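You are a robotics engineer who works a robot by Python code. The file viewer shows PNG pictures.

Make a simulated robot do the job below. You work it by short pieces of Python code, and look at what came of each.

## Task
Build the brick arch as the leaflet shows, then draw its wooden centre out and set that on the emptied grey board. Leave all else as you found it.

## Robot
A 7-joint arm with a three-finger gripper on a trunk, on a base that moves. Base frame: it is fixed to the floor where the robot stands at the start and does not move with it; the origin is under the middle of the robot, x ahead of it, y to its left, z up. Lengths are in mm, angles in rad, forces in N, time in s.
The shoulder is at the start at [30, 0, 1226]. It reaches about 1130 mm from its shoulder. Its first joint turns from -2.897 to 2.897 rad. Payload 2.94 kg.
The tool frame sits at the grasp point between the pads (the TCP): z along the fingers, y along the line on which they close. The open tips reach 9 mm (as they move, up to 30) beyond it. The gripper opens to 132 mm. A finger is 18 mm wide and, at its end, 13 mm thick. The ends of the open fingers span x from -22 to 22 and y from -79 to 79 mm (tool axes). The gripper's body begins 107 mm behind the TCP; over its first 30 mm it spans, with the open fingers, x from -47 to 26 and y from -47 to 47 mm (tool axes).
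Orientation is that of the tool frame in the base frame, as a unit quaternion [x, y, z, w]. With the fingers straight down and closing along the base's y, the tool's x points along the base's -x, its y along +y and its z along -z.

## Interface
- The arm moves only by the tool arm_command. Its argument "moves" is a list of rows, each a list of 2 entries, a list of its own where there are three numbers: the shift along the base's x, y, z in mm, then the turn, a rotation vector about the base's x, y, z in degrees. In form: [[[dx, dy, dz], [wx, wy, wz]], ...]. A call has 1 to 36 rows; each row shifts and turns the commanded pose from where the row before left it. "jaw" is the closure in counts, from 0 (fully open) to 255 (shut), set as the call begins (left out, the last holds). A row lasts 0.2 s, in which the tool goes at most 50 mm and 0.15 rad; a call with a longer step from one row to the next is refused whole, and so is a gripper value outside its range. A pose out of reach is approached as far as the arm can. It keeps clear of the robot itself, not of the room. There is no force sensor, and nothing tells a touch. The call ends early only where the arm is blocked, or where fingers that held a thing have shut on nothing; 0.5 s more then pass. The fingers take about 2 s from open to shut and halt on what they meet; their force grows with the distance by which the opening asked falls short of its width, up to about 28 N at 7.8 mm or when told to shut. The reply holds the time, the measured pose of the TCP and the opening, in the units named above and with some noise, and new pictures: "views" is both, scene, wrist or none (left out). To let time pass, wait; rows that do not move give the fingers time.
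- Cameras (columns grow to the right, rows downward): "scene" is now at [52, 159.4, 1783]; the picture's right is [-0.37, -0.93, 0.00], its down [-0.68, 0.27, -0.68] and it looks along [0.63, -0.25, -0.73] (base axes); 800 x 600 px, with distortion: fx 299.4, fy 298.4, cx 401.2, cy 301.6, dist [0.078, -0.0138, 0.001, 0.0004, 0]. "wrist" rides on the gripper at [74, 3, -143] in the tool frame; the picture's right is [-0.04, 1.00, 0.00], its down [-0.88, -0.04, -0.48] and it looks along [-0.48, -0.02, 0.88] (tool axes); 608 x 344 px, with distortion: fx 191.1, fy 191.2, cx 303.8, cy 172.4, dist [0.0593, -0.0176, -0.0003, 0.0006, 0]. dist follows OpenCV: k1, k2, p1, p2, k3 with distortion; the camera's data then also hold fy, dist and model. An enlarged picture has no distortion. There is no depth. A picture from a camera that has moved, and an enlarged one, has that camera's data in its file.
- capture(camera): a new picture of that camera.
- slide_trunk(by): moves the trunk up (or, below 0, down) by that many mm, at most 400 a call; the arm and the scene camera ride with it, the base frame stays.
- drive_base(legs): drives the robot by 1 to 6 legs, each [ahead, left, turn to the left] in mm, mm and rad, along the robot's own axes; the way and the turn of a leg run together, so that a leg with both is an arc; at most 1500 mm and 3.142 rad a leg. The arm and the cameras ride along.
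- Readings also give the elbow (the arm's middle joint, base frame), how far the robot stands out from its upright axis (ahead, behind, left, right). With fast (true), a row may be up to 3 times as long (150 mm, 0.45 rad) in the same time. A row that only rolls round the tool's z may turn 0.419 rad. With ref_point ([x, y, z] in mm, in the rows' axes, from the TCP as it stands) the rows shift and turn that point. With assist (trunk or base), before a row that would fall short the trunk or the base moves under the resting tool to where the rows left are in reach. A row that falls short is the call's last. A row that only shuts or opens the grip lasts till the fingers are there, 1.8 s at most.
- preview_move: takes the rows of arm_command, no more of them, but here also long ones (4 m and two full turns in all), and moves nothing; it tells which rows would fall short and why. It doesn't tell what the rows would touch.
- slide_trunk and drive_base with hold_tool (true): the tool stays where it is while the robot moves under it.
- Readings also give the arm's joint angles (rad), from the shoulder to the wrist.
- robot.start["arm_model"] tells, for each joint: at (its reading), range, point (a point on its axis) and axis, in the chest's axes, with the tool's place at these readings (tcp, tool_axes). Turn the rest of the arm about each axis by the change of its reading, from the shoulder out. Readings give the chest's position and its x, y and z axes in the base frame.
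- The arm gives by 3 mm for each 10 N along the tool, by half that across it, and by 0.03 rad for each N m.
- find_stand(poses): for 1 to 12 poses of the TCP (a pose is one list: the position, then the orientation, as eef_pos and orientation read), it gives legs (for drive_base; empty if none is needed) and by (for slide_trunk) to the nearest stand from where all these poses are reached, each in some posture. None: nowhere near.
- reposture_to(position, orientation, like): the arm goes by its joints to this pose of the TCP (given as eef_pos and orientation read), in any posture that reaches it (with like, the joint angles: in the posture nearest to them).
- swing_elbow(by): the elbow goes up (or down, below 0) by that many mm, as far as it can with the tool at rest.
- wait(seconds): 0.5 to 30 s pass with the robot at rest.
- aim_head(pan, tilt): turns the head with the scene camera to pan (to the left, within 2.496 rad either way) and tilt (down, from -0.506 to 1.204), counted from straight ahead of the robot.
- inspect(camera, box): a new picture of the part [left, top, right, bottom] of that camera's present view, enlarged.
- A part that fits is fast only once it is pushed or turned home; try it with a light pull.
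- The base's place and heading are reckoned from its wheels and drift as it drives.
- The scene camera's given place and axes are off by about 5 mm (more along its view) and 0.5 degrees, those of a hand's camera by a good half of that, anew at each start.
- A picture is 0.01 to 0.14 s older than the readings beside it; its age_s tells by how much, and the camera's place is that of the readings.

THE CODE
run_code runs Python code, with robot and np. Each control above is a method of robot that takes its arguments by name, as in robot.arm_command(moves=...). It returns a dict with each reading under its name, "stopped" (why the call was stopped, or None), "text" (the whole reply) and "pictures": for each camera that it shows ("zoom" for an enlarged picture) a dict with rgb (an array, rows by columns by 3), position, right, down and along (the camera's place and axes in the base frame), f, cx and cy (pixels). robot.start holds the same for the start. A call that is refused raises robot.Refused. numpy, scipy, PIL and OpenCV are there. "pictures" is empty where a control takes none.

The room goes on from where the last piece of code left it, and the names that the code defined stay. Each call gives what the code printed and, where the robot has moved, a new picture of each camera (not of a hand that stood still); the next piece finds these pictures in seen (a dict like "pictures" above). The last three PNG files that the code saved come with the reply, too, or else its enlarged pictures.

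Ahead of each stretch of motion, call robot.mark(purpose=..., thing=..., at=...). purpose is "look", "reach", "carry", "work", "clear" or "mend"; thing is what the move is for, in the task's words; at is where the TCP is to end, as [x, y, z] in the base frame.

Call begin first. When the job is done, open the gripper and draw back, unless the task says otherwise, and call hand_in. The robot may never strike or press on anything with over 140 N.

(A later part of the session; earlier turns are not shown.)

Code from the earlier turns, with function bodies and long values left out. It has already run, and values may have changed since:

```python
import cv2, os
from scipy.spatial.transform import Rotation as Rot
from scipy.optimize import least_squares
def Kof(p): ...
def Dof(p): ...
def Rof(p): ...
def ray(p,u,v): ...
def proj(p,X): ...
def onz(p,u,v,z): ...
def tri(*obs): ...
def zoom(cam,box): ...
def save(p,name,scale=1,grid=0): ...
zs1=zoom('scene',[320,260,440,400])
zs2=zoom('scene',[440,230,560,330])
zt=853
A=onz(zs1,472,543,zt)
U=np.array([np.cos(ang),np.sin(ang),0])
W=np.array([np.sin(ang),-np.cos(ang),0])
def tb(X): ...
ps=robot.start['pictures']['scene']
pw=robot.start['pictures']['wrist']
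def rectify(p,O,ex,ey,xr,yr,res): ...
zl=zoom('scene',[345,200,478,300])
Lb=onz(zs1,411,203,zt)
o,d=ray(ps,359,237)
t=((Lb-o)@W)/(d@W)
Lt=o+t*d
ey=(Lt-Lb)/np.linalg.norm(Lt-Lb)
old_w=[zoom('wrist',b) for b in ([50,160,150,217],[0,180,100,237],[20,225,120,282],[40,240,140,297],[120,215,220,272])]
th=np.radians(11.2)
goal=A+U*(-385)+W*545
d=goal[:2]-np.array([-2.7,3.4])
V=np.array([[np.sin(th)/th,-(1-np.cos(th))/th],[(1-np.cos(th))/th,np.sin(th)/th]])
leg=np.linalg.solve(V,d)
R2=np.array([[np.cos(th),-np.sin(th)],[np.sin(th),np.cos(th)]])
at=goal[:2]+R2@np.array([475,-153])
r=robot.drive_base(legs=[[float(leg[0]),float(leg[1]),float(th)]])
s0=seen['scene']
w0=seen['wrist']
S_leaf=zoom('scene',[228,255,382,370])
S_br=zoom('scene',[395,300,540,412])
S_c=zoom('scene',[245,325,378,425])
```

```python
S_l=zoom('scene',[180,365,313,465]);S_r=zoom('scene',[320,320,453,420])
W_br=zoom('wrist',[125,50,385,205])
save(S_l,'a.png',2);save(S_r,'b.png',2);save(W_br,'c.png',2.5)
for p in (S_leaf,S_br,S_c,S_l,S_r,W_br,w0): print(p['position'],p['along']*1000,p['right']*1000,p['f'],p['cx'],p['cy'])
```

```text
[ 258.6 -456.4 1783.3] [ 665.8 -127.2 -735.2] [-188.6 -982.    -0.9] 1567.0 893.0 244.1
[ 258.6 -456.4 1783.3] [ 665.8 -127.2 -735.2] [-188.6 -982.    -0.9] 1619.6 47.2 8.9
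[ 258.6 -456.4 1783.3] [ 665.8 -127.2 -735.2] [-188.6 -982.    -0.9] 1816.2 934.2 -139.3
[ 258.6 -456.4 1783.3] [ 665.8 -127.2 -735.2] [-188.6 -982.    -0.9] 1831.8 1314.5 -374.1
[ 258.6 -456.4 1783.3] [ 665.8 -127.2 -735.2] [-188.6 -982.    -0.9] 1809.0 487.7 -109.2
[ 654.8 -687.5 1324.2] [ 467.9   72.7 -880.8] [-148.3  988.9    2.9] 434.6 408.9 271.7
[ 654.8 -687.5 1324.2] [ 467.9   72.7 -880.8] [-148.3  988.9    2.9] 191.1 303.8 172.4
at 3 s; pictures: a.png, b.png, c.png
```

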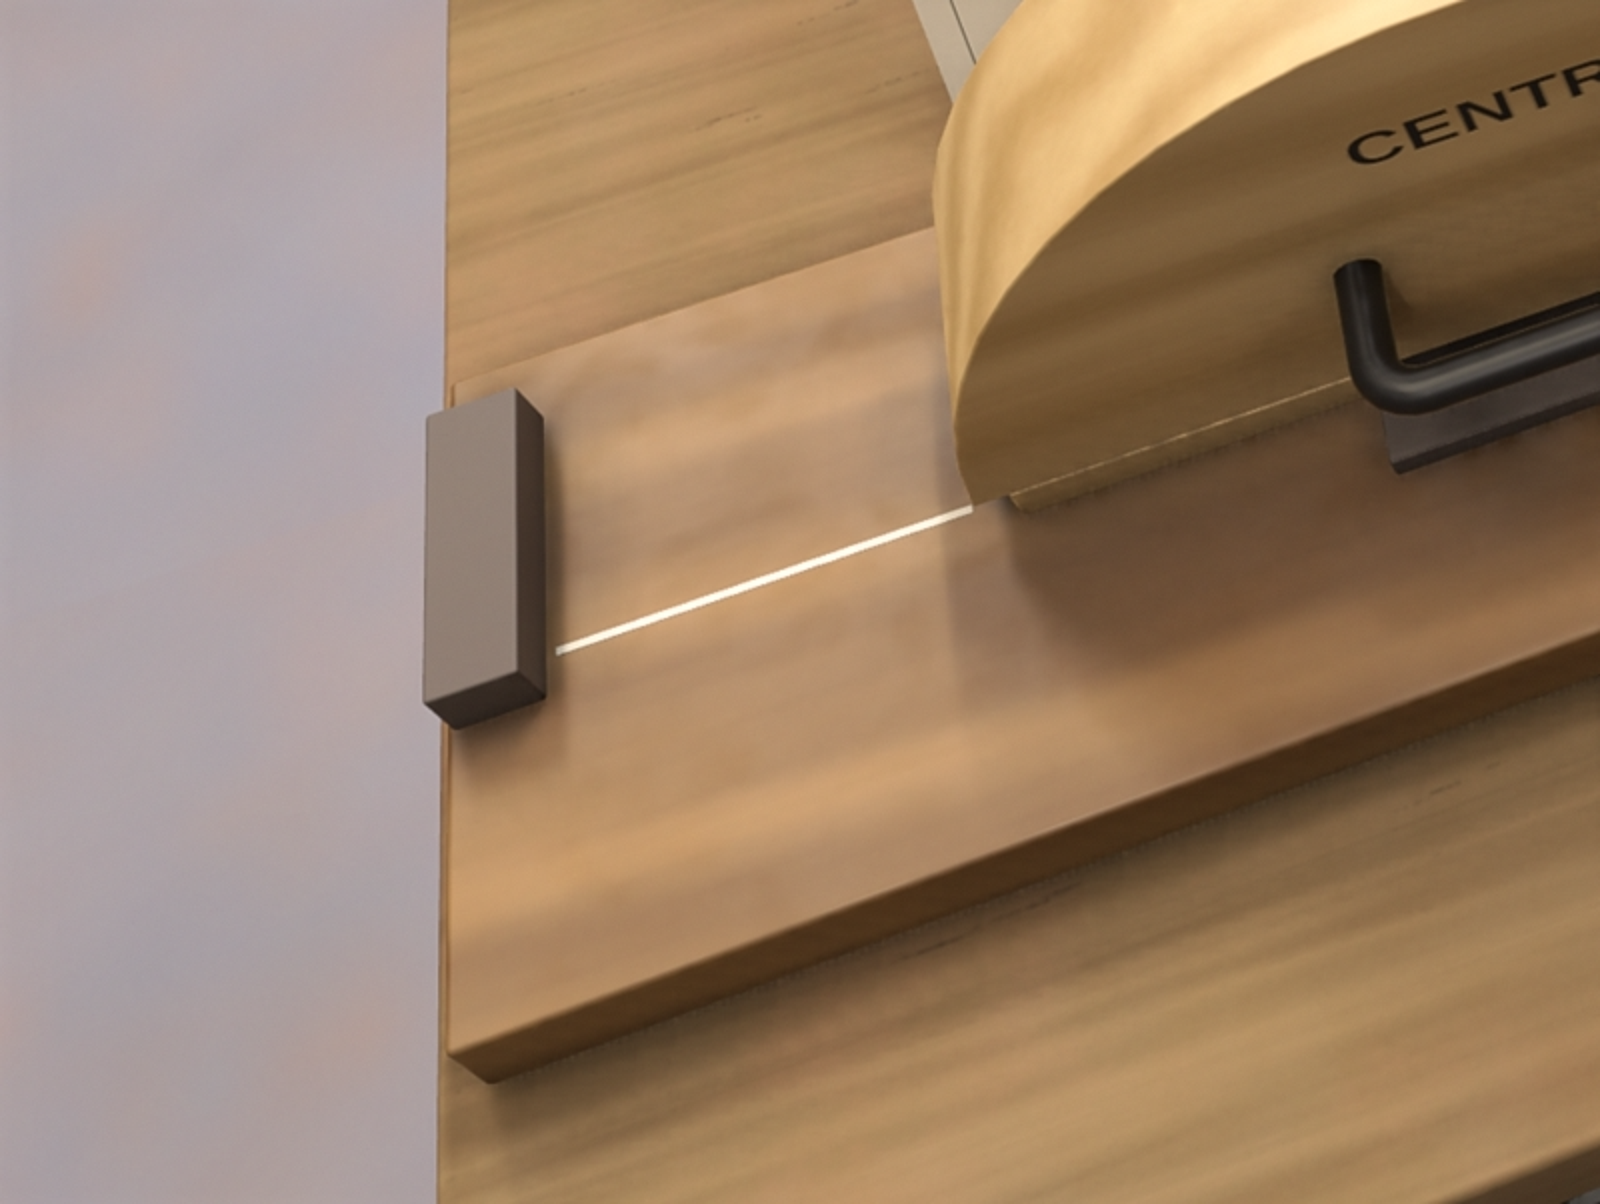

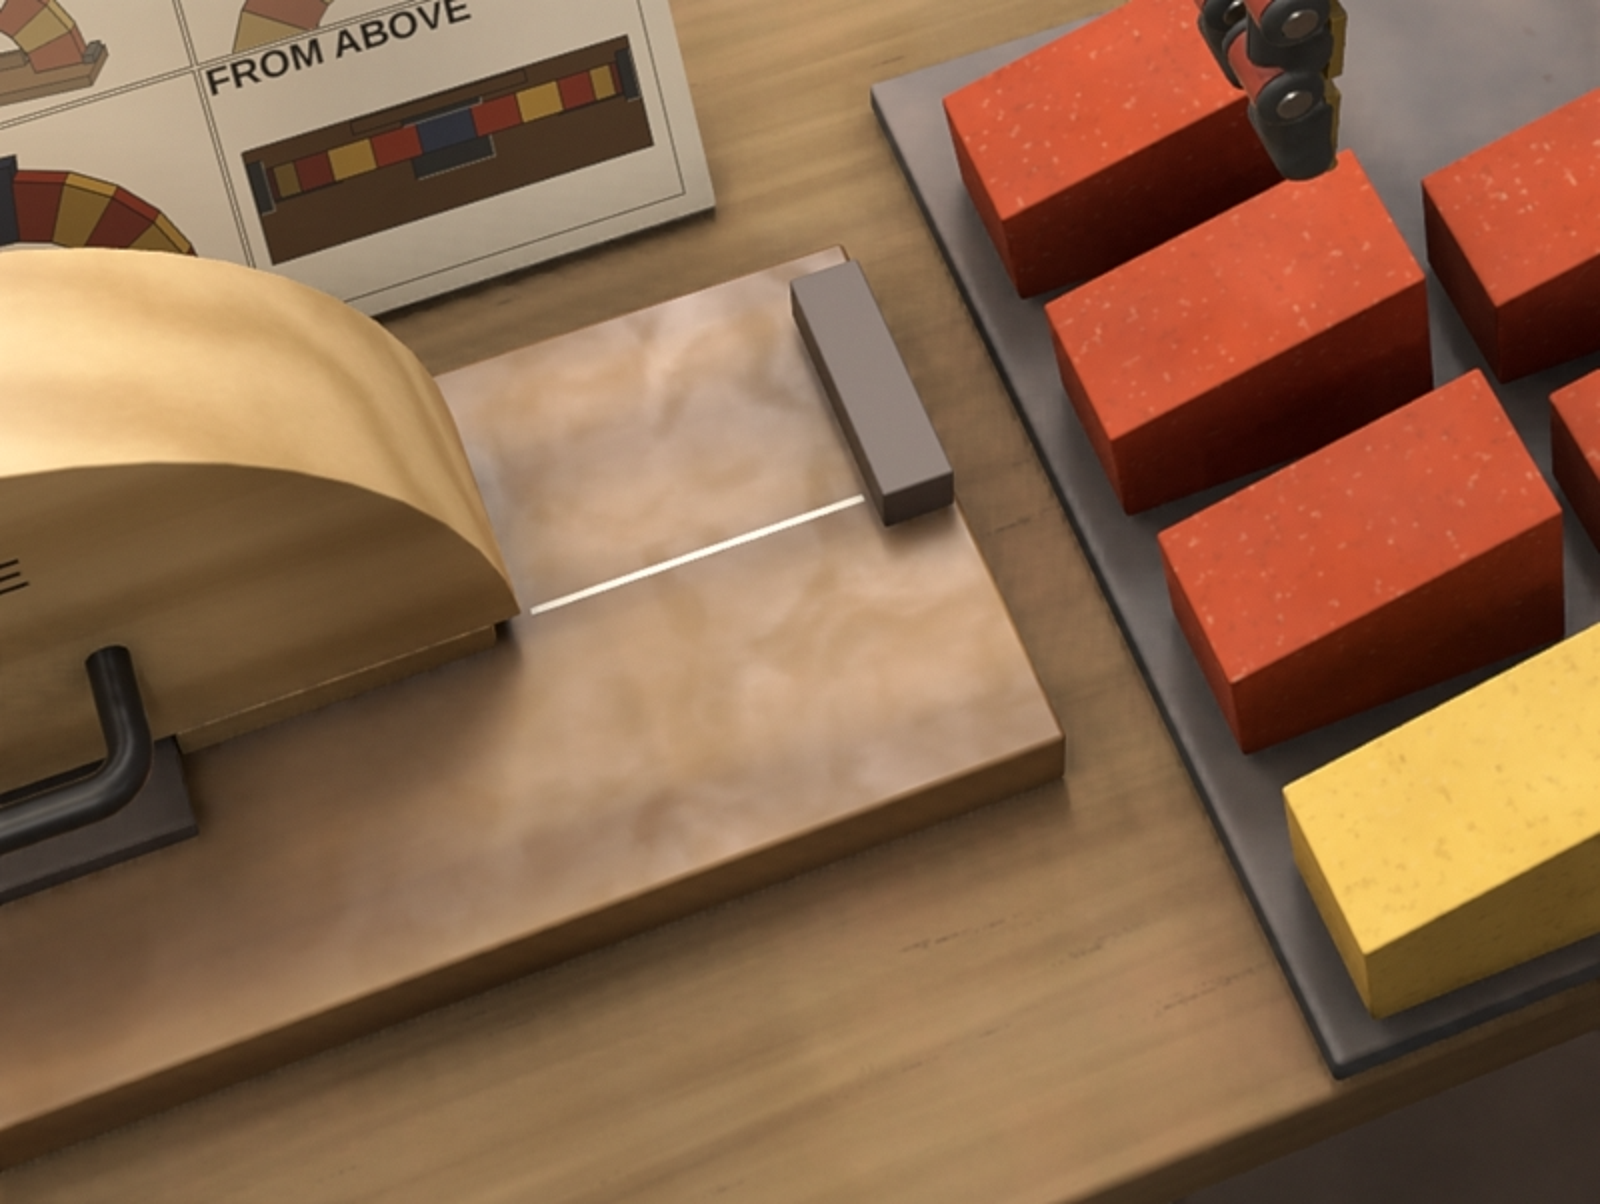

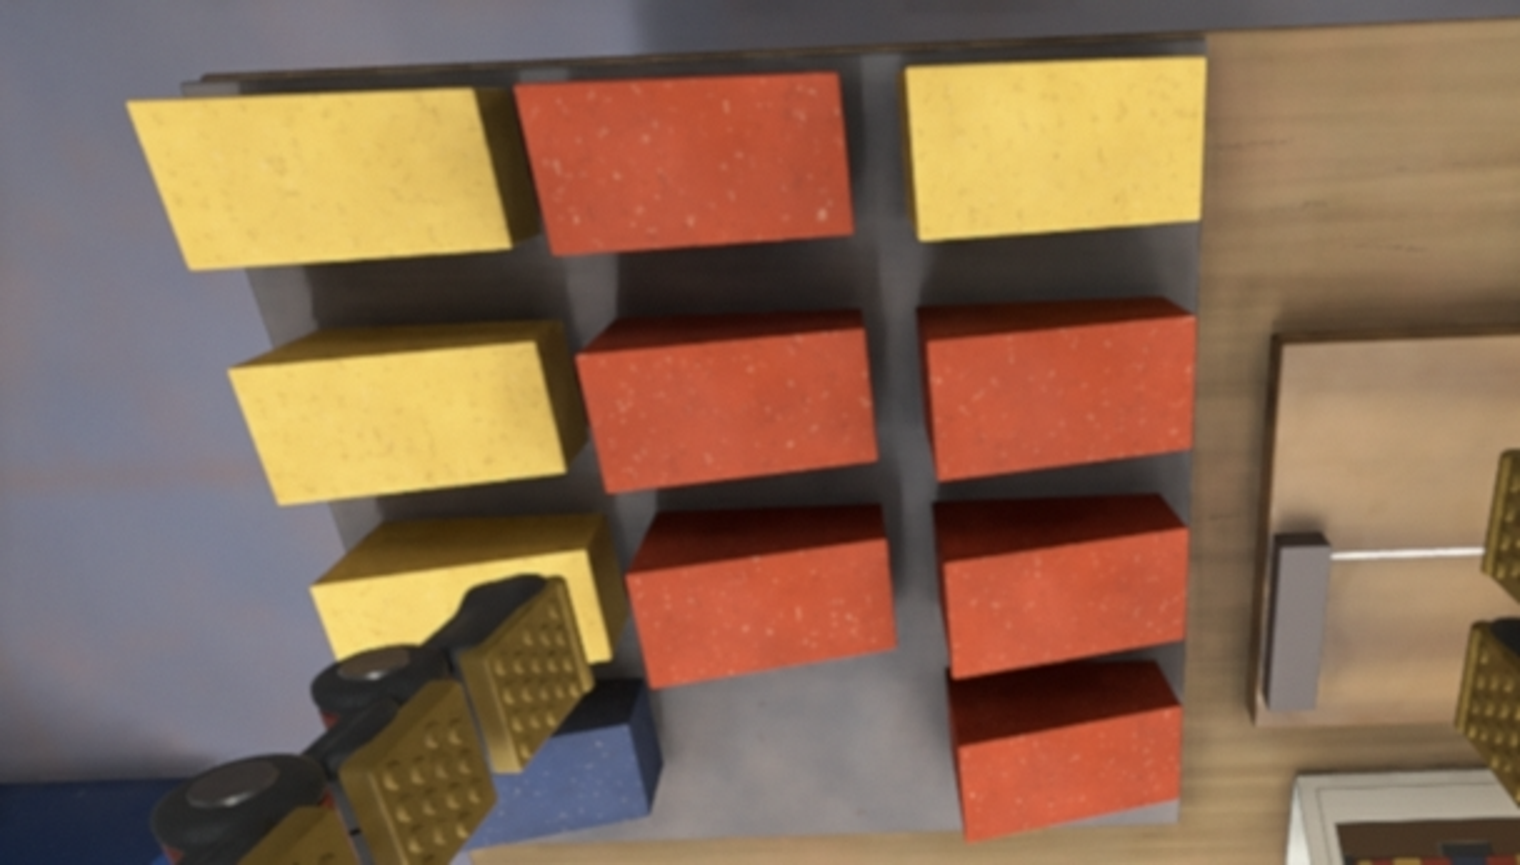

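```python
SP={(0,0):dict(tib=(371,921),tif=(444,1068),tof=(755,904),tob=(672,761),bif=(455,1126),bof=(750,1013)),
(0,1):dict(tib=(736,781),tif=(820,921),tof=(1119,764),tob=(1030,629),bif=(816,981),bof=(1095,875)),
(0,2):dict(tib=(1079,650),tif=(1171,783),tof=(1461,632),tob=(1362,505),bif=(1160,847),bof=(1421,744)),
(1,0):dict(tib=(258,694),tif=(328,824),tof=(619,672),tob=(545,544),bif=(336,888),bof=(621,780)),
(1,1):dict(tib=(609,569),tif=(685,693),tof=(968,546),tob=(887,424),bif=(688,757)),
(1,2):dict(tib=(939,451),tif=(1023,569),tof=(1298,426),tob=(1210,311),bof=(1267,541)),
(2,0):dict(tib=(156,487),tif=(220,606),tof=(497,463),tob=(430,349),bif=(231,675)),
(2,1):dict(tib=(495,376),tif=(563,487),tof=(833,349),tob=(758,238),bif=(568,556)),
(2,2):dict(tib=(811,268),tif=(887,375),tof=(1149,240),tob=(1068,135)),
(3,0):dict(tib=(66,302),tif=(122,410),bif=(136,480)),
(3,2):dict(tib=(696,101),tif=(764,198),tof=(1079,39),bib=(697,176))}
WP={(0,0):dict(tif=(1205,57),tib=(1200,219),tof=(906,68),tob=(921,241)),
(0,1):dict(tif=(836,72),tib=(852,234),tof=(515,86),tob=(555,256)),
(0,2):dict(tif=(472,89),tib=(511,247),tof=(127,102),tob=(191,270)),
(1,0):dict(tif=(1194,317),tib=(1190,449),tof=(924,339),tob=(938,481),bif=(1161,298),bof=(918,309)),
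(1,1):dict(tif=(863,328),tib=(877,460),tof=(577,354),tob=(609,493),bif=(861,310),bof=(619,318)),
(1,2):dict(tif=(534,340),tib=(566,471),tof=(229,370),tob=(280,505),bif=(560,321),bof=(318,331)),
(2,0):dict(tif=(1186,528),tib=(1183,640),tof=(942,560),tob=(953,679),bif=(1159,494),bof=(933,504)),
(2,1):dict(tif=(885,538),tib=(896,648),tof=(627,574),tob=(653,689),bif=(881,504),bof=(655,513)),
(2,2):dict(tif=(586,548),tib=(611,660),tof=(312,587),bif=(604,514),bof=(379,523)),
(3,0):dict(tif=(1181,706),tib=(1178,799),tof=(958,745),tob=(967,841),bif=(1156,661)),
(3,2):dict(tif=(631,724),tib=(648,813),bif=(642,679),bib=(661,765))}
IDS=list(SP)
def Rz(a): return Rot.from_rotvec([0,0,a]).as_matrix()
def Rx(a): return Rot.from_rotvec([a,0,0]).as_matrix()
def Ry(a): return Rot.from_rotvec([0,a,0]).as_matrix()
def corner(n,ri,L,thh,D):
    r=ri+(L if n[1]=='o' else 0);a=thh if n[0]=='t' else 0
    return np.array([D/2*(1 if n[2]=='b' else -1),-r*np.cos(a),r*np.sin(a)])
def corr(p,c):
    q=dict(p);R=Rof(p);q['position']=np.array(p['position'])+R.T@c[:3]
    R2=Rot.from_rotvec(np.radians(c[3:6])).as_matrix().T@R
    q['right'],q['down'],q['along']=R2;return q
def pj(p,X):
    Xc=(np.atleast_2d(X)-p['position'])@np.array([p['right'],p['down'],p['along']]).T
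    x=Xc[:,0]/Xc[:,2];y=Xc[:,1]/Xc[:,2]
    if 'dist' in p:
        k1,k2,p1,p2,k3=p['dist'];r2=x*x+y*y;g=1+k1*r2+k2*r2*r2
        x,y=x*g+2*p1*x*y+p2*(r2+2*x*x),y*g+p1*(r2+2*y*y)+2*p2*x*y
    return np.stack([x*p['f']+p['cx'],y*p.get('fy',p['f'])+p['cy']],1)
def res(x):
    ri,L,thd,D,LK,zb=x[:6];cs=x[6:12];cw=x[12:18];out=[]
    ps_=corr(S_br,cs);pw_=corr(W_br,cw)
    for i,k in enumerate(IDS):
        bx,by,ba=x[18+3*i:21+3*i]
        for P,pp,s in ((SP,ps_,2),(WP,pw_,2.5)):
            for n,uv in P[k].items():
                c=corner(n,ri,LK if k==(3,2) else L,np.radians(thd),D)+[0,ri,0]
                X=Rz(np.radians(ba))@c+[bx,by,zb]
                out+=list((pj(pp,X)[0]-((np.array(uv)+.5)/s-.5))/0.5)
    out+=list(cs/np.array([4,4,7,.4,.4,.4]))+list(cw/np.array([2,2,4,.25,.25,.25]))
    return np.array(out)
x0=[150,100,16.4,50,120,858]+[0]*12
for k in IDS:
    X=A+U*(40+82*k[0])+W*(640+120*k[1]);x0+=[X[0],X[1],11.2]
sol=least_squares(res,x0,loss='soft_l1');x=sol.x
np.set_printoptions(precision=2)
sd=np.sqrt(np.diag(np.linalg.inv(sol.jac.T@sol.jac)))
print(x[:6],sd[:6]);print(x[6:12],x[12:18],np.std(res(x)))
for i,k in enumerate(IDS): print(k,x[18+3*i:21+3*i],tb(np.array([*x[18+3*i:20+3*i],x[5]])))
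```

```text
[153.13  99.13  16.32  49.09 123.96 870.29] [3.36 1.21 0.24 0.61 1.57 7.6 ]
[ 2.4   0.25 -1.52  0.22 -0.07  0.24] [ 0.45  0.24  0.73 -0.13 -0.03  0.01] 1.1793209774808588
(0, 0) [ 661.43 -630.12   10.85] [ 40.84 644.63  17.29]
(0, 1) [ 684.04 -749.21   10.67] [ 40.2  765.84  17.29]
(0, 2) [ 706.42 -868.21   10.51] [ 39.37 886.93  17.29]
(1, 0) [ 741.98 -615.18   10.73] [122.75 645.4   17.29]
(1, 1) [ 764.1  -734.11   10.66] [121.67 766.37  17.29]
(1, 2) [ 786.48 -853.19   10.74] [120.82 887.53  17.29]
(2, 0) [ 822.1  -600.09   10.62] [204.28 645.94  17.29]
(2, 1) [ 844.25 -719.23   10.81] [203.2  767.12  17.29]
(2, 2) [ 867.   -838.     10.65] [202.76 888.05  17.29]
(3, 0) [ 902.24 -584.95   10.39] [285.83 646.45  17.29]
(3, 2) [ 947.2  -823.19   10.37] [284.31 888.89  17.29]
at 3 s; pictures: none, as the robot has not moved
```

```python
cs=x[6:12].copy();cw=x[12:18].copy();xb=x.copy()
Sl=corr(S_l,cs);Sr=corr(S_r,cs);Sc=corr(S_c,cs)
h=lambda uv,s=2:((uv[0]+.5)/s-.5,(uv[1]+.5)/s-.5)
def vert(p,top,bot,zbot):
    B=onz(p,*h(bot),zbot);o,d=ray(p,*h(top));t=((B-o)[:2]@d[:2])/(d[:2]@d[:2]);return (o+t*d)[2]-zbot
print('plank h',vert(Sl,(449,1054),(492,1084),853),vert(Sr,(1062,733),(1064,777),853),'board',vert(Sr,(1335,1064),(1337,1079),853))
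zp=873
print('stop h',vert(Sl,(518,671),(546,697),zp),vert(Sl,(423,703),(455,729),zp),vert(Sr,(882,495),(886,526),zp))
l1,l2,l3,l4=[onz(p,*h(uv),zp) for p,uv in ((Sl,(557,653)),(Sl,(971,508)),(Sr,(531,611)),(Sr,(863,497)))]
phi=np.arctan2(*(l1-l4)[[1,0]])-np.pi/2;O=(l1+l4)/2+Rz(phi)@[26,0,0];print(np.degrees(phi),O)
T=lambda X:Rz(phi).T@(np.array(X)-O)
print([T(l) for l in (l1,l2,l3,l4)])
for n,p,uv in (('plank nl',Sl,(449,1054)),('fl',Sl,(455,386)),('nr',Sr,(1062,733)),('fr',Sr,(841,245)),('stopL ib',Sl,(543,417)),('if',Sl,(546,697)),('of',Sl,(455,729)),('stopR if',Sr,(886,526)),('of',Sr,(953,503)),('foot l',Sl,(1026,513)),('foot r',Sr,(496,642)),('tongue l',Sc,(648,933)),('tongue r',Sc,(1088,779)),('foot in',Sc,(1072,698))):
    print(n,T(onz(p,*h(uv),zp)))
xf=T(onz(Sl,*h((1026,513)),zp))[0]
im=rectify(Sc,O+Rz(phi)@[xf,0,0],Rz(phi)@[0,-1,0],[0,0,1],(-170,170),(-20,180),0.25)
for rr in (150,155): cv2.circle(im,(680,720),rr*4,(0,0,255),1)
save(im,'a.png')
for i in range(3):
    r=robot.capture(camera='wrist');print({k:v for k,v in r.items() if k not in('pictures','text')})
```

```text
plank h 22.811848459205635 25.15924934909799 board 8.811184920554297
stop h 16.329654220256543 17.159985998467505 16.758343047852804
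10.753535079486324 [ 793.58 -266.87  873.  ]
[array([-26.  , 262.61,   0.  ]), array([-25.47, 162.72,   0.  ]), array([ -25.77, -162.14,    0.  ]), array([ -26.  , -262.61,    0.  ])]
plank nl [-117.8   287.25    0.  ]
fl [ 60.36 286.83   0.  ]
nr [-116.97 -287.23    0.  ]
fr [  60.2  -287.68    0.  ]
stopL ib [ 42.39 265.26   0.  ]
if [-36.82 265.29   0.  ]
of [-36.9  286.35   0.  ]
stopR if [ -37.52 -265.38    0.  ]
of [ -37.63 -286.13    0.  ]
foot l [-32.15 149.64   0.  ]
foot r [ -31.53 -150.1     0.  ]
tongue l [-57.28  58.81   0.  ]
tongue r [-57.67 -58.4    0.  ]
foot in [-32.55 -59.93   0.  ]
{'stopped': None, 'taken': ''}
{'stopped': None, 'taken': ''}
{'stopped': None, 'taken': ''}
at 3 s; pictures: a.png
```

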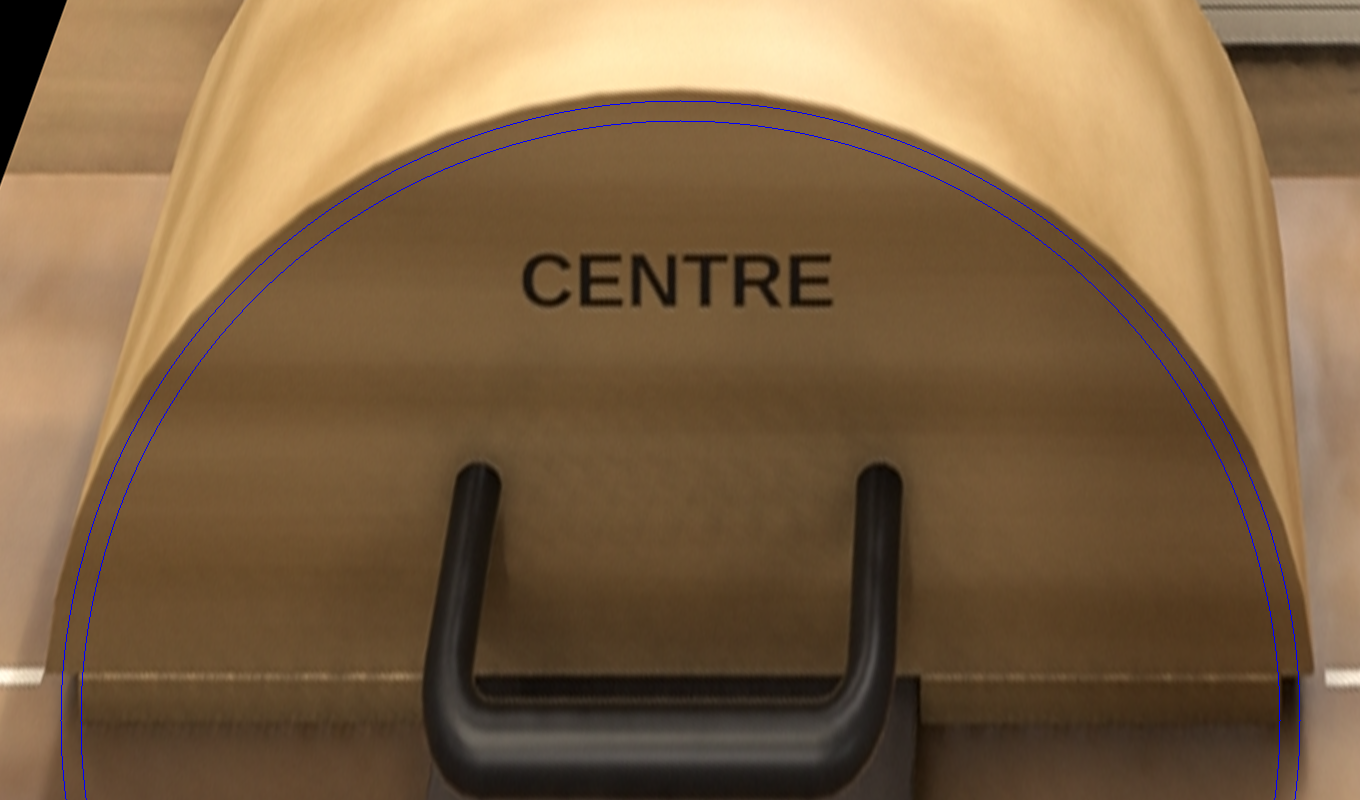

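```python
VW0=[zoom('wrist',b) for b in ([130,50,270,130],[240,50,380,130],[140,110,280,190],[250,125,390,205],[320,85,460,165],[430,100,608,200])]
VS0=[S_br,S_c,S_l,S_r,zoom('scene',[430,290,550,380]),zoom('scene',[410,335,540,425])]
R0=np.array([[0,1,0],[1,0,0],[0,0,-1.]])
# state q=(x,y,z in base frame, psi deg, tau deg)
def Rq(q): return Rz(phi+np.radians(q[3]))@Rx(np.radians(q[4]))@R0
class St: pass
st=St();st.p=np.array([727.9,-675.5,1180.7]);st.R=Rot.from_quat([-0.096,0.995,0.001,-0.001]).as_matrix();st.q=np.array([*st.p,90,0.]);st.log=[]
def dense(qs,bl):
    qs=[np.array(q,float) for q in qs];pts=[qs[0]]
    ln=lambda a,b:max(np.linalg.norm((a-b)[:3]),1e-6)
    for i in range(1,len(qs)):
        if i<len(qs)-1:
            b=bl[i-1] if hasattr(bl,'__len__') else bl
            a_=qs[i]+(qs[i-1]-qs[i])*min(.5,b/ln(qs[i-1],qs[i]));c_=qs[i]+(qs[i+1]-qs[i])*min(.5,b/ln(qs[i+1],qs[i]))
            s=pts[-1];pts+=[s+(a_-s)*t for t in np.linspace(0,1,60)[1:]]
            pts+=[(1-t)**2*a_+2*t*(1-t)*qs[i]+t*t*c_ for t in np.linspace(0,1,40)[1:]]
        else:
            s=pts[-1];pts+=[s+(qs[i]-s)*t for t in np.linspace(0,1,60)[1:]]
    return np.array(pts)
def plan(qs,v=46,w=8.2,bl=40,ease=(1.5,2.0),q0=None):
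    P=dense([st.q if q0 is None else q0]+list(qs),bl);d=np.diff(P,axis=0)
    m=np.maximum(np.linalg.norm(d[:,:3],axis=1)/v,np.linalg.norm(d[:,3:],axis=1)/w)+1e-9;s=np.r_[0,np.cumsum(m)]
    n=1
    while True:
        i=np.arange(n);sp=np.minimum(1,np.minimum((i+.6)/(ease[0]+.1),(n-1-i+.6)/(ease[1]+.1)))
        if sp.sum()>=s[-1]:break
        n+=1
    t=np.cumsum(sp)/sp.sum()*s[-1]
    return np.stack([np.interp(t,s,P[:,j]) for j in range(P.shape[1])],1)
def rows(Q):
    p,R=st.p,st.R;out=[]
    for q in Q:
        R2=Rq(q);out.append([[round(float(a),3) for a in q[:3]-p],[round(float(a),4) for a in np.degrees(Rot.from_matrix(R2@R.T).as_rotvec())]]);p,R=q[:3],R2
    return out
def run(Q,jaw=None,quiet=False):
    kw={} if jaw is None else dict(jaw=int(jaw))
    r=robot.arm_command(moves=rows(Q),**kw)
    st.q=np.array(Q[-1]);st.p=st.q[:3].copy();st.R=Rq(st.q);st.r=r
    st.mp=np.array(r['eef_pos']);st.mR=Rot.from_quat(r['orientation']).as_matrix()
    e=Rz(phi).T@(st.mp-st.p);er=Rz(phi).T@np.degrees(Rot.from_matrix(st.mR@st.R.T).as_rotvec())
    st.log.append((st.q.copy(),{k:v for k,v in r.items() if k!='pictures'}))
    print('t',r['t'],'rows',len(Q),'stopped',r['stopped'],'err',e,'rot',er,'w',r['width'],'j',np.array(r['joint angles']),'chest',r['chest position'],r['chest axes'][2])
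    if r['stopped']: print(r['text']); raise RuntimeError('stopped')
    return r
def mark(pu,th_,at): robot.mark(purpose=pu,thing=th_,at=[float(a) for a in at[:3]])
i=IDS.index((0,1));bp=np.array([*xb[18+3*i:20+3*i],862.])
g=bp+Rz(phi)@[0,-46,140]
Q=plan([[*g,0,0]]);print(robot.preview_move(moves=rows(Q))['text'])
mark('reach','red brick',g);r=run(Q,jaw=125)
```

```text
every row is in reach
t 7.2 rows 13 stopped None err [-2.4   0.86  2.  ] rot [ 0.09  0.07 -0.04] w 66.8 j [0.6  0.14 0.51 1.92 0.   0.57 0.97] chest [239.1, -617.3, 1224.5] [0.0033, -0.0003, 1.0]
at 7 s; pictures: scene, wrist, 039_zoom.png, 040_zoom.png, 041_zoom.png
```

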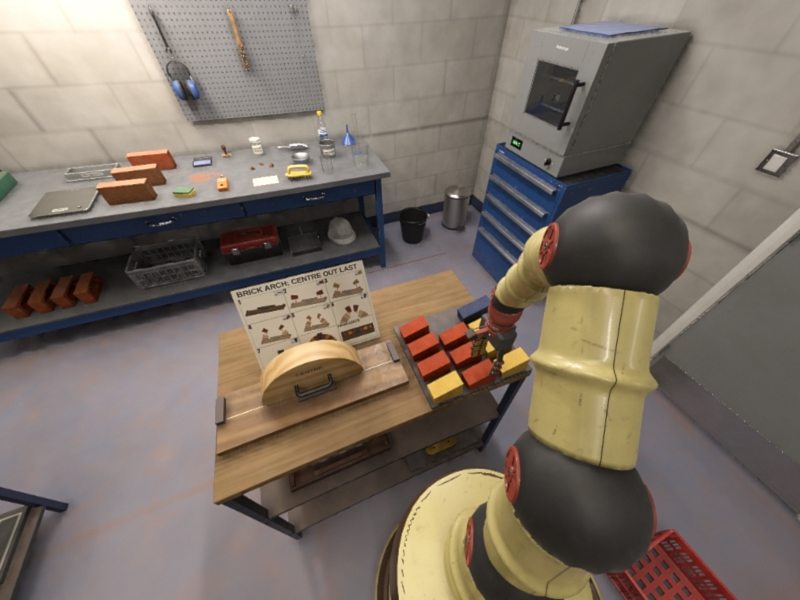

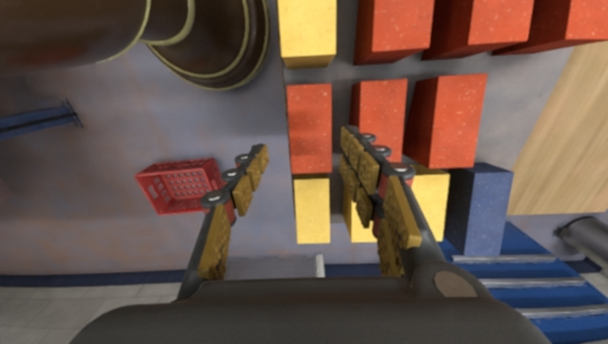

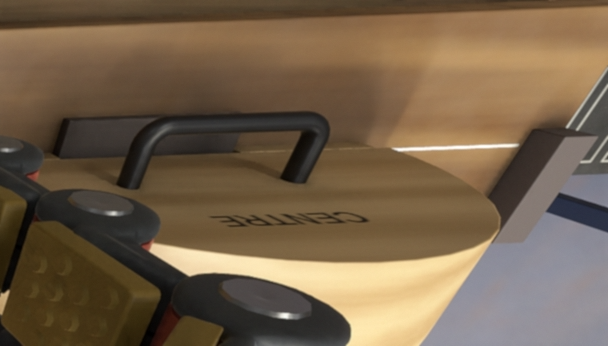

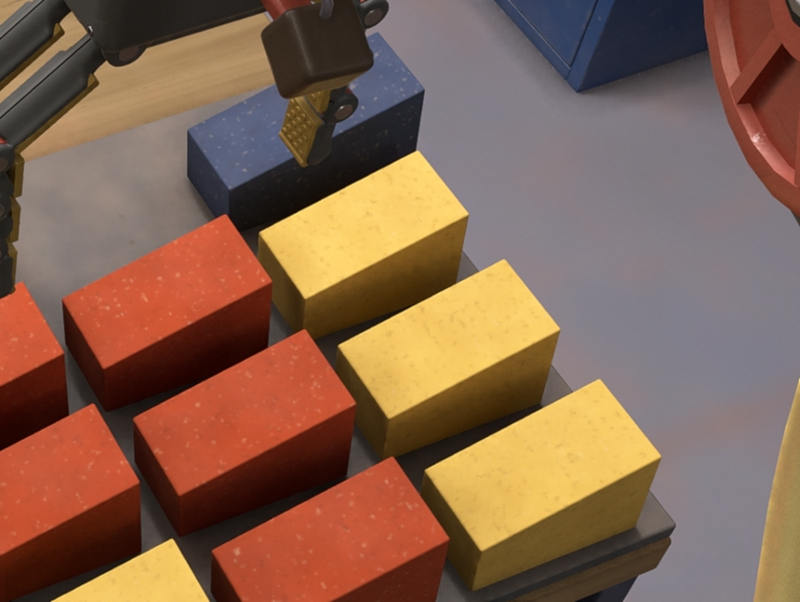

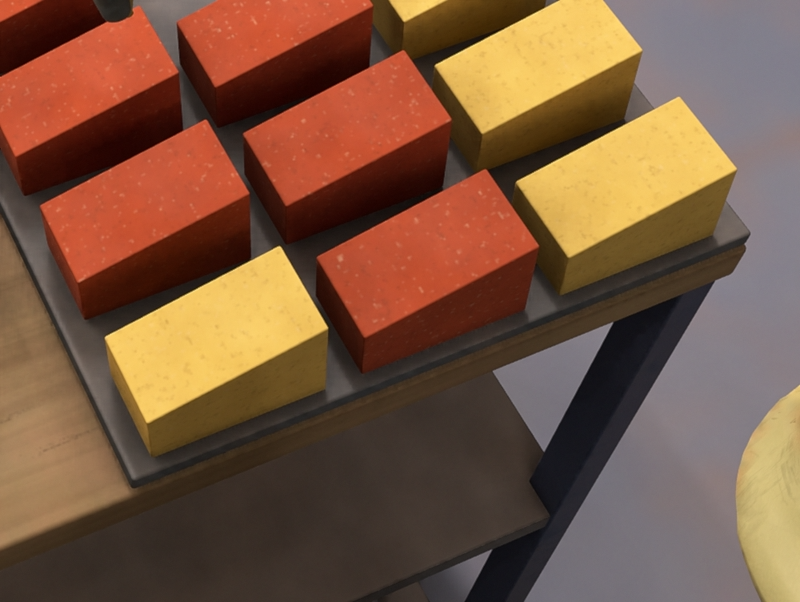

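```python
print(r['text'])
VW1=[zoom('wrist',b) for b in ([250,0,420,96],[235,75,415,177],[245,160,405,250],[340,0,530,108],[340,65,530,173],[390,155,570,258],[460,0,608,84])]
VS1=[zoom('scene',[420,300,553,400])]
for p in (s0,seen['scene'],VS1[0],seen['wrist'],VW1[0],VW1[-1]): print(p['position'],p['along']*1000,p['right']*1000,p['age_s'])
for p,(mp,mR) in ((VW1[0],(st.mp,st.mR)),(pw,(np.array(robot.start['eef_pos']),Rot.from_quat(robot.start['orientation']).as_matrix()))):
    print(mR.T@(p['position']-mp),(mR.T@Rof(p).T).T.ravel()*100)
save(np.vstack([np.hstack([VW1[0]['rgb'],VW1[3]['rgb']]),np.hstack([VW1[1]['rgb'],VW1[4]['rgb']]),np.hstack([VW1[2]['rgb'],VW1[5]['rgb']])]),'a.png');save(VS1[0],'b.png',1.5)
```

```text
t: 7.2
eef_pos: [690.1, -794.0, 1004.0]
orientation: [0.638, 0.77, 0.0, -0.001]
width: 66.8
joint angles: [0.599, 0.143, 0.511, 1.915, 0.003, 0.571, 0.974]
elbow: [449.1, -693.7, 1600.3]
joints allow a turn about the tool's z of: [1.92, -3.84]
trunk travel left (down, up): [-289.0, 251.0]
robot x, y, heading: [235.2, -618.8, 0.189]
stands out: [480.0, 286.0, 272.0, 324.0]
chest position: [239.1, -617.3, 1224.5]
chest axes: [[0.9816, 0.1909, -0.0032], [-0.1909, 0.9816, 0.0009], [0.0033, -0.0003, 1.0]]
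head pan, tilt: [-0.382, 0.822]
[ 258.6 -456.4 1783.3] [ 665.8 -127.2 -735.2] [-188.6 -982.    -0.9] 0.088
[ 256.2 -453.2 1783.1] [ 666.6 -128.2 -734.3] [-188.6 -982.1    0.3] 0.099
[ 256.2 -453.2 1783.1] [ 666.6 -128.2 -734.3] [-188.6 -982.1    0.3] 0.099
[ 679.6 -720.5 1147.2] [  66.6 -470.1 -880. ] [989.9 141.8  -0.9] 0.11
[ 679.6 -720.5 1147.2] [  66.6 -470.1 -880. ] [989.9 141.8  -0.9] 0.11
[ 679.6 -720.5 1147.2] [  66.6 -470.1 -880. ] [989.9 141.8  -0.9] 0.11
[  74.39    3.16 -143.09] [ -4.47  99.9   -0.05 -87.85  -3.95 -47.62 -47.57  -2.08  87.94]
[  73.77    3.6  -142.51] [ -4.14  99.91   0.01 -87.8   -3.64 -47.73 -47.69  -1.99  87.87]
at 7 s; pictures: a.png, b.png
```

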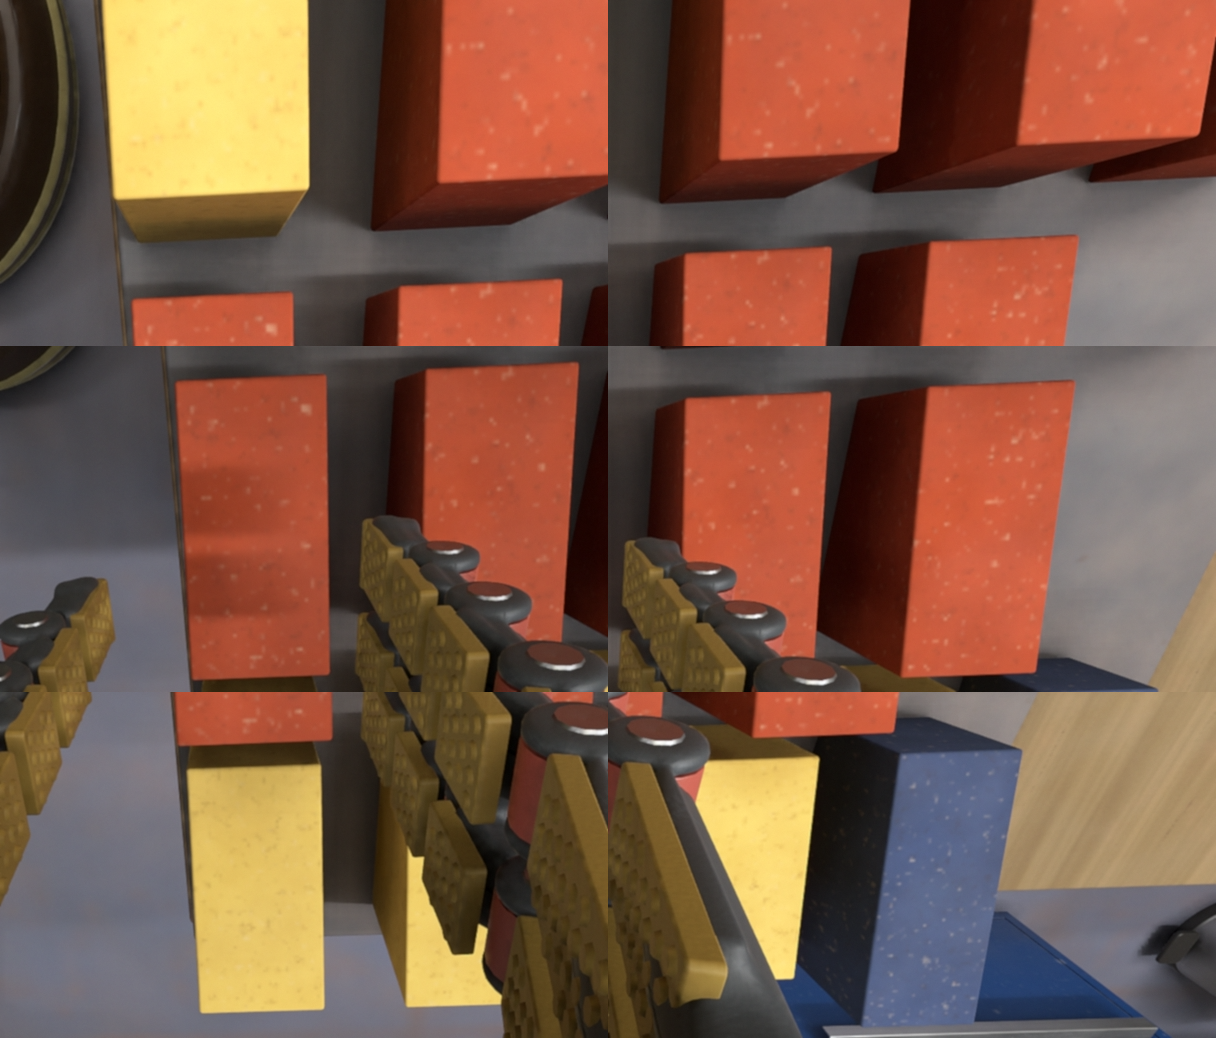

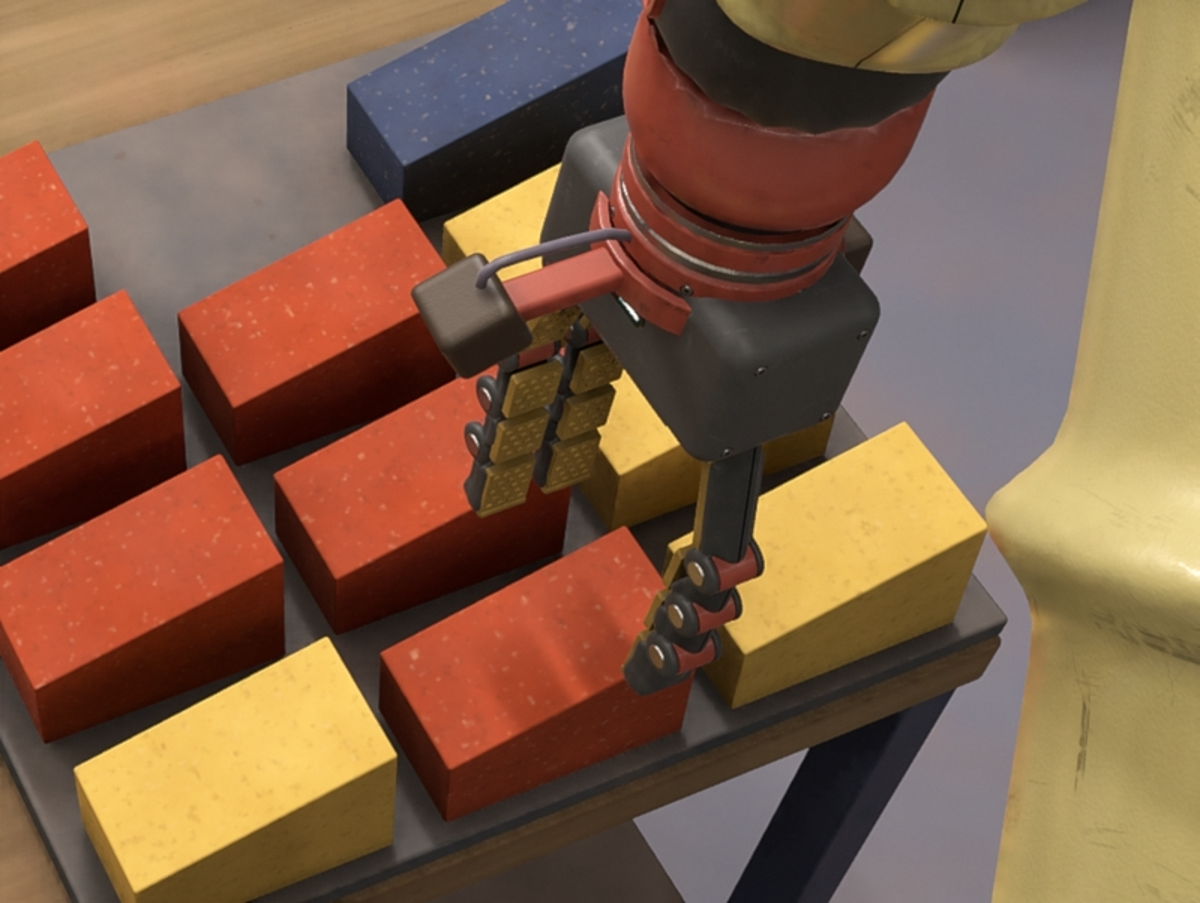

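```python
from scipy.ndimage import map_coordinates, gaussian_filter
# prism: polygon (y,z) list extruded over x0..x1
def prism(poly,x0,x1):
    poly=np.array(poly,float);n=len(poly)
    return np.vstack([np.c_[np.full(n,x0),poly],np.c_[np.full(n,x1),poly]])
def box(x0,x1,y0,y1,z0,z1): return prism([(y0,z0),(y1,z0),(y1,z1),(y0,z1)],x0,x1)
def wedge(ri,L,thd,D):
    a=np.radians(thd);ro=ri+L
    return prism([(-ri,0),(-ro,0),(-ro*np.cos(a),ro*np.sin(a)),(-ri*np.cos(a),ri*np.sin(a))],-D/2,D/2)
_T={}
def topo(n):
    if n not in _T:
        F=[(i,(i+1)%n,(i+1)%n+n) for i in range(n)]+[(0,n//3,2*n//3+(n==4)),(n,n+n//3,n+2*n//3+(n==4))]
        E=[(i,(i+1)%n,i,n) for i in range(n)]+[(n+i,n+(i+1)%n,i,n+1) for i in range(n)]+[(i,n+i,i,(i-1)%n) for i in range(n)]
        _T[n]=(np.array(F),np.array(E))
    return _T[n]
def planes(V):
    F,E=topo(len(V)//2);N=np.cross(V[F[:,1]]-V[F[:,0]],V[F[:,2]]-V[F[:,0]]);N/=np.linalg.norm(N,axis=1)[:,None]
    s=np.sign(((V[F[:,0]]-V.mean(0))*N).sum(1));N*=s[:,None];return N,(N*V[F[:,0]]).sum(1)
def hidden(o,P,V,grow=0):
    N,d=planes(V);d=d+grow;D=P-o;den=D@N.T;num=d-N@o
    with np.errstate(all='ignore'): t=num/den
    t0=np.where(den<0,t,-np.inf).max(1);t1=np.where(den>0,t,np.inf).min(1)
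    return (t0<t1)&(t1>0)&(t0<1-(2.5+3*grow)/np.linalg.norm(D,axis=1))
def xf_(V,R,t): return V@np.array(R).T+t
def gripper(p,R,w):
    h=w/2;tip=30 if w<100 else 10
    B=[box(-12,12,-h-24,-h+1,-60,tip+1),box(-25,25,h-1,h+24,-60,tip+1),box(-12,12,-max(h+24,55),-20,-110,-45),box(-27,27,18,max(h+24,55),-110,-45),box(-52,36,-52,52,-190,-103),box(-48,48,-48,48,-330,-180),box(30,100,-20,26,-190,-152),box(52,98,-20,26,-175,-145)]
    return [xf_(b,R,p) for b in B]
def measure(p,objs,names,occ=(),rng=6,step=9,thr=5,skip=None,rho=None):
    im=p.get('_g')
    if im is None: im=cv2.GaussianBlur(p['rgb'].astype(np.float32),(0,0),0.7)
    H,Wd=im.shape[:2];o=np.array(p['position']);obs=[]
    for nm in names:
        V=objs[nm];N,d=planes(V);fr=N@o>d;F,E=topo(len(V)//2);n=len(V)//2
        for ei,(a,b,f1,f2) in enumerate(E):
            if not(fr[f1] or fr[f2]):continue
            if N[f1]@N[f2]>.9 and fr[f1]==fr[f2]:continue
            if skip and skip(nm,ei):continue
            mid=(V[a]+V[b])/2;vd=(o-mid)/np.linalg.norm(o-mid)
            if N[f1]@N[f2]<.9 and (-0.01<N[f1]@vd<.07 or -0.01<N[f2]@vd<.07):continue
            if min((V[[a,b]]-o)@p['along'])<15:continue
            uv=pj(p,V[[a,b]]);ln=np.linalg.norm(uv[1]-uv[0]);m=int(min(200,max(1,ln/step)))
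            t=(np.arange(m)+.5)/m
            if n==4:t=t[(t*ln>5)&((1-t)*ln>5)]
            if not len(t):continue
            P=V[a]+t[:,None]*(V[b]-V[a]);q=pj(p,P)
            ok=(q[:,0]>rng+4)&(q[:,0]<Wd-rng-5)&(q[:,1]>rng+4)&(q[:,1]<H-rng-5)
            if not ok.any():continue
            for k2,V2 in objs.items():
                if k2!=nm and not str(k2).startswith('line'):ok&=~hidden(o,P,V2,0.5)
            for V2 in occ: ok&=~hidden(o,P,V2,0)
            if not ok.any():continue
            tg=(uv[1]-uv[0])/ln;nr=np.array([-tg[1],tg[0]]);q=q[ok];t=t[ok]
            s=np.arange(-rng-1,rng+1.01,.25);l=np.arange(-3,3.1,1.5)
            G=q[:,None,None,:]+s[None,:,None,None]*nr+l[None,None,:,None]*tg
            v=cv2.remap(im,G[...,0].reshape(len(q),-1).astype(np.float32),G[...,1].reshape(len(q),-1).astype(np.float32),cv2.INTER_LINEAR).reshape(len(q),len(s),len(l),3).mean(2)
            dv=v[:,8:]-v[:,:-8];g=np.linalg.norm(dv,axis=2);ss=s[4:-4]
            if str(nm).startswith('line'):
                sg=np.sign((pj(p,V.mean(0))[0]-pj(p,mid)[0])@nr);g=np.maximum(0,dv.sum(2)*sg)
            j=(g*np.exp(-.5*(ss/rng)**2)).argmax(1)
            for i_,jj in enumerate(j):
                if 1<jj<len(ss)-2 and g[i_,jj]>thr:
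                    sl=slice(max(0,jj-5),jj+6);ww=np.maximum(0,g[i_,sl]-.6*g[i_,sl].max());off=(ww*ss[sl]).sum()/ww.sum()
                    obs.append((nm,ei,t[i_],*(q[i_]+off*nr),*nr,min(1,g[i_,jj]/20)))
    return pack(obs)
def pack(obs):
    D={}
    for o_ in obs:D.setdefault(o_[0],[]).append(o_[1:])
    return {k:np.array(v) for k,v in D.items()}
def resid(p,objs,obs,rho=lambda nm:0.8):
    out=[];o=np.array(p['position'])
    for nm,a in obs.items():
        V=objs[nm];E=topo(len(V)//2)[1][a[:,0].astype(int)];P=V[E[:,0]]+a[:,1:2]*(V[E[:,1]]-V[E[:,0]]);rh=rho(nm)
        if rh:
            N,d=planes(V);n1=N[E[:,2]];n2=N[E[:,3]];b=n1+n2;vd=o-P
            sil=((n1*vd).sum(1)>0)!=((n2*vd).sum(1)>0)
            m=np.cross(V[E[:,1]]-V[E[:,0]],vd);m*=np.sign((m*b).sum(1))[:,None];m=np.where(sil[:,None],m,b);m/=np.linalg.norm(m,axis=1)[:,None]
            P=P-rh*b/(1+(n1*n2).sum(1))[:,None]+rh*m
        out.append(((pj(p,P)-a[:,2:4])*a[:,4:6]).sum(1)*a[:,6])
    return np.concatenate(out) if out else np.zeros(0)
def draw(p,objs,obs=None,s=2,names=None,col=(0,255,0)):
    im=cv2.resize(p['rgb'],None,fx=s,fy=s,interpolation=cv2.INTER_CUBIC);o=np.array(p['position'])
    for nm in (names if names is not None else objs):
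        V=objs[nm];N,d=planes(V);fr=N@o>d
        for a,b,f1,f2 in topo(len(V)//2)[1]:
            if not(fr[f1] or fr[f2]) or (N[f1]@N[f2]>.9 and fr[f1]==fr[f2]):continue
            P=V[a]+np.linspace(0,1,max(2,int(np.linalg.norm(V[b]-V[a])/2.5)))[:,None]*(V[b]-V[a]);ok=(P-o)@p['along']>15
            for k2,V2 in objs.items():
                if k2!=nm:ok&=~hidden(o,P,V2)
            if ok.any():
                for u in (pj(p,P[ok])+.5)*s-.5:
                    if abs(u).max()<5000:cv2.circle(im,(int(u[0]*16),int(u[1]*16)),12,col,-1,cv2.LINE_AA,4)
    if obs:
        for a in obs.values():
            for u in (a[:,2:4]+.5)*s-.5:cv2.circle(im,(int(u[0]*16),int(u[1]*16)),20,(0,80,255),-1,cv2.LINE_AA,4)
    return im
def solve(Pm,free,fun,prior={},loss='cauchy',verbose=True,nfev=25):
    keys=list(free);sh=[np.size(Pm[k]) for k in keys];x0=np.concatenate([np.ravel(Pm[k]) for k in keys]).astype(float)
    def un(dx):
        Q=dict(Pm);i=0;x=x0+dx
        for k,n in zip(keys,sh):Q[k]=x[i:i+n] if np.ndim(Pm[k]) else x[i];i+=n
        return Q
    def f(dx):
        Q=un(dx);r=fun(Q);r=np.sign(r)*np.sqrt(np.log1p(r*r))
        return np.concatenate([r]+[np.ravel((Q[k]-m)/np.array(s)) for k,(m,s) in prior.items() if k in keys])
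    so=least_squares(f,np.zeros(len(x0)),max_nfev=nfev,x_scale='jac',jac=lambda dx:(lambda f0:np.stack([(f(dx+1e-3*e)-f0)/1e-3 for e in np.eye(len(dx))],1))(f(dx)),method='lm',xtol=1e-5,ftol=1e-5)
    Q=un(so.x);sd=np.sqrt(np.abs(np.diag(np.linalg.pinv(so.jac.T@so.jac))));i=0;S={}
    for k,n in zip(keys,sh):S[k]=sd[i:i+n];i+=n
    if verbose:r=fun(Q);print('n',len(r),'med',np.median(abs(r)).round(2),'out',(abs(r)>3).mean().round(2))
    return Q,S
def Rrv(v): return Rot.from_rotvec(np.radians(v)).as_matrix()
def scene(M,bricks=None):
    R=Rz(np.radians(M['O'][3]));t=M['O'][:3];ob={}
    pl=M['plank'];sp=M['stop'];li=M['line'];c=M['cen']
    ob['plank']=box(pl[0],pl[1],-pl[2],pl[2],-pl[3],0)
    for s,n in((1,'L'),(-1,'R')):
        ob['stop'+n]=box(sp[0],sp[1],s*sp[2],s*sp[3],0,sp[4]);ob['line'+n]=box(-26.5-li[2],-26.5+li[2],s*li[0],s*li[1],0,.2)
    a0=np.arcsin(11.5/c[2]);aa=np.linspace(a0,np.pi-a0,41)
    ob['cen']=xf_(prism(np.c_[c[2]*np.cos(aa),c[2]*np.sin(aa)],c[0],c[1]),Rz(np.radians(c[5])),[0,c[3],c[4]])
    ob={k:xf_(v,R,t) for k,v in ob.items()}
    zt_=t[2]-pl[3];b=M['board'];ob['board']=xf_(box(b[0],b[1],b[2],b[3],-pl[3],M['zb']-t[2]),R,t)
    for k in (IDS if bricks is None else bricks):
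        q=M[k];sh=M['shape'] if k!=(3,2) else M['kshape']
        ri=sh[0]/(2*np.sin(np.radians(sh[2])/2))
        ob[k]=xf_(wedge(ri,sh[1],sh[2],sh[3])+[0,ri,0],Rz(np.radians(q[2])),[q[0],q[1],M['zb']])
    return ob
M=dict(O=np.array([*(O+Rz(phi)@[.5,0,0]),np.degrees(phi)]),plank=np.array([-118,60,287.3,24]),stop=np.array([-37.5,42,265.3,286.2,16.7]),line=np.array([162.4,262.6,1.5]),cen=np.array([-32.5,35,158.5,0,0,0]),board=np.array([-225,128,-700,-322.]),zb=xb[5],shape=np.array([43.5,99.1,16.32,49.1]),kshape=np.array([43.5,124,16.32,49.1]),cs=cs.copy(),cw=cw.copy(),rho=0.8)
for i,k in enumerate(IDS):M[k]=xb[18+3*i:21+3*i].copy()
# rough re-scale using a few hand-picked corners from the new wrist view
for uv,n in (((176,381-346),'tif'),((327,375-346),'tib'),((193,680-346),'tof'),((330,674-346),'tob')):
    print(n,tri((corr(VW1[1],cw),*uv),(corr(S_br,cs),*h(SP[(0,1)][n])),(corr(W_br,cw),*h(WP[(0,1)][n],2.5))))
print(scene(M)[(0,1)])
```

```text
tif (array([ 660.38, -745.76,  911.63]), [5.5, 2.6, 3.0])
tib (array([ 708.53, -736.39,  914.34]), [5.3, 2.6, 2.8])
tof (array([ 679.7 , -843.72,  931.74]), [3.2, 1.7, 3.0])
tob (array([ 729.81, -835.21,  930.16]), [4.1, 2.5, 3.0])
[[ 659.91 -753.75  870.29]
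 [ 678.26 -851.14  870.29]
 [ 676.37 -841.15  941.2 ]
 [ 658.77 -747.68  913.35]
 [ 708.16 -744.66  870.29]
 [ 726.51 -842.05  870.29]
 [ 724.63 -832.06  941.2 ]
 [ 707.02 -738.6   913.35]]
at 7 s; pictures: none, as the robot has not moved
```

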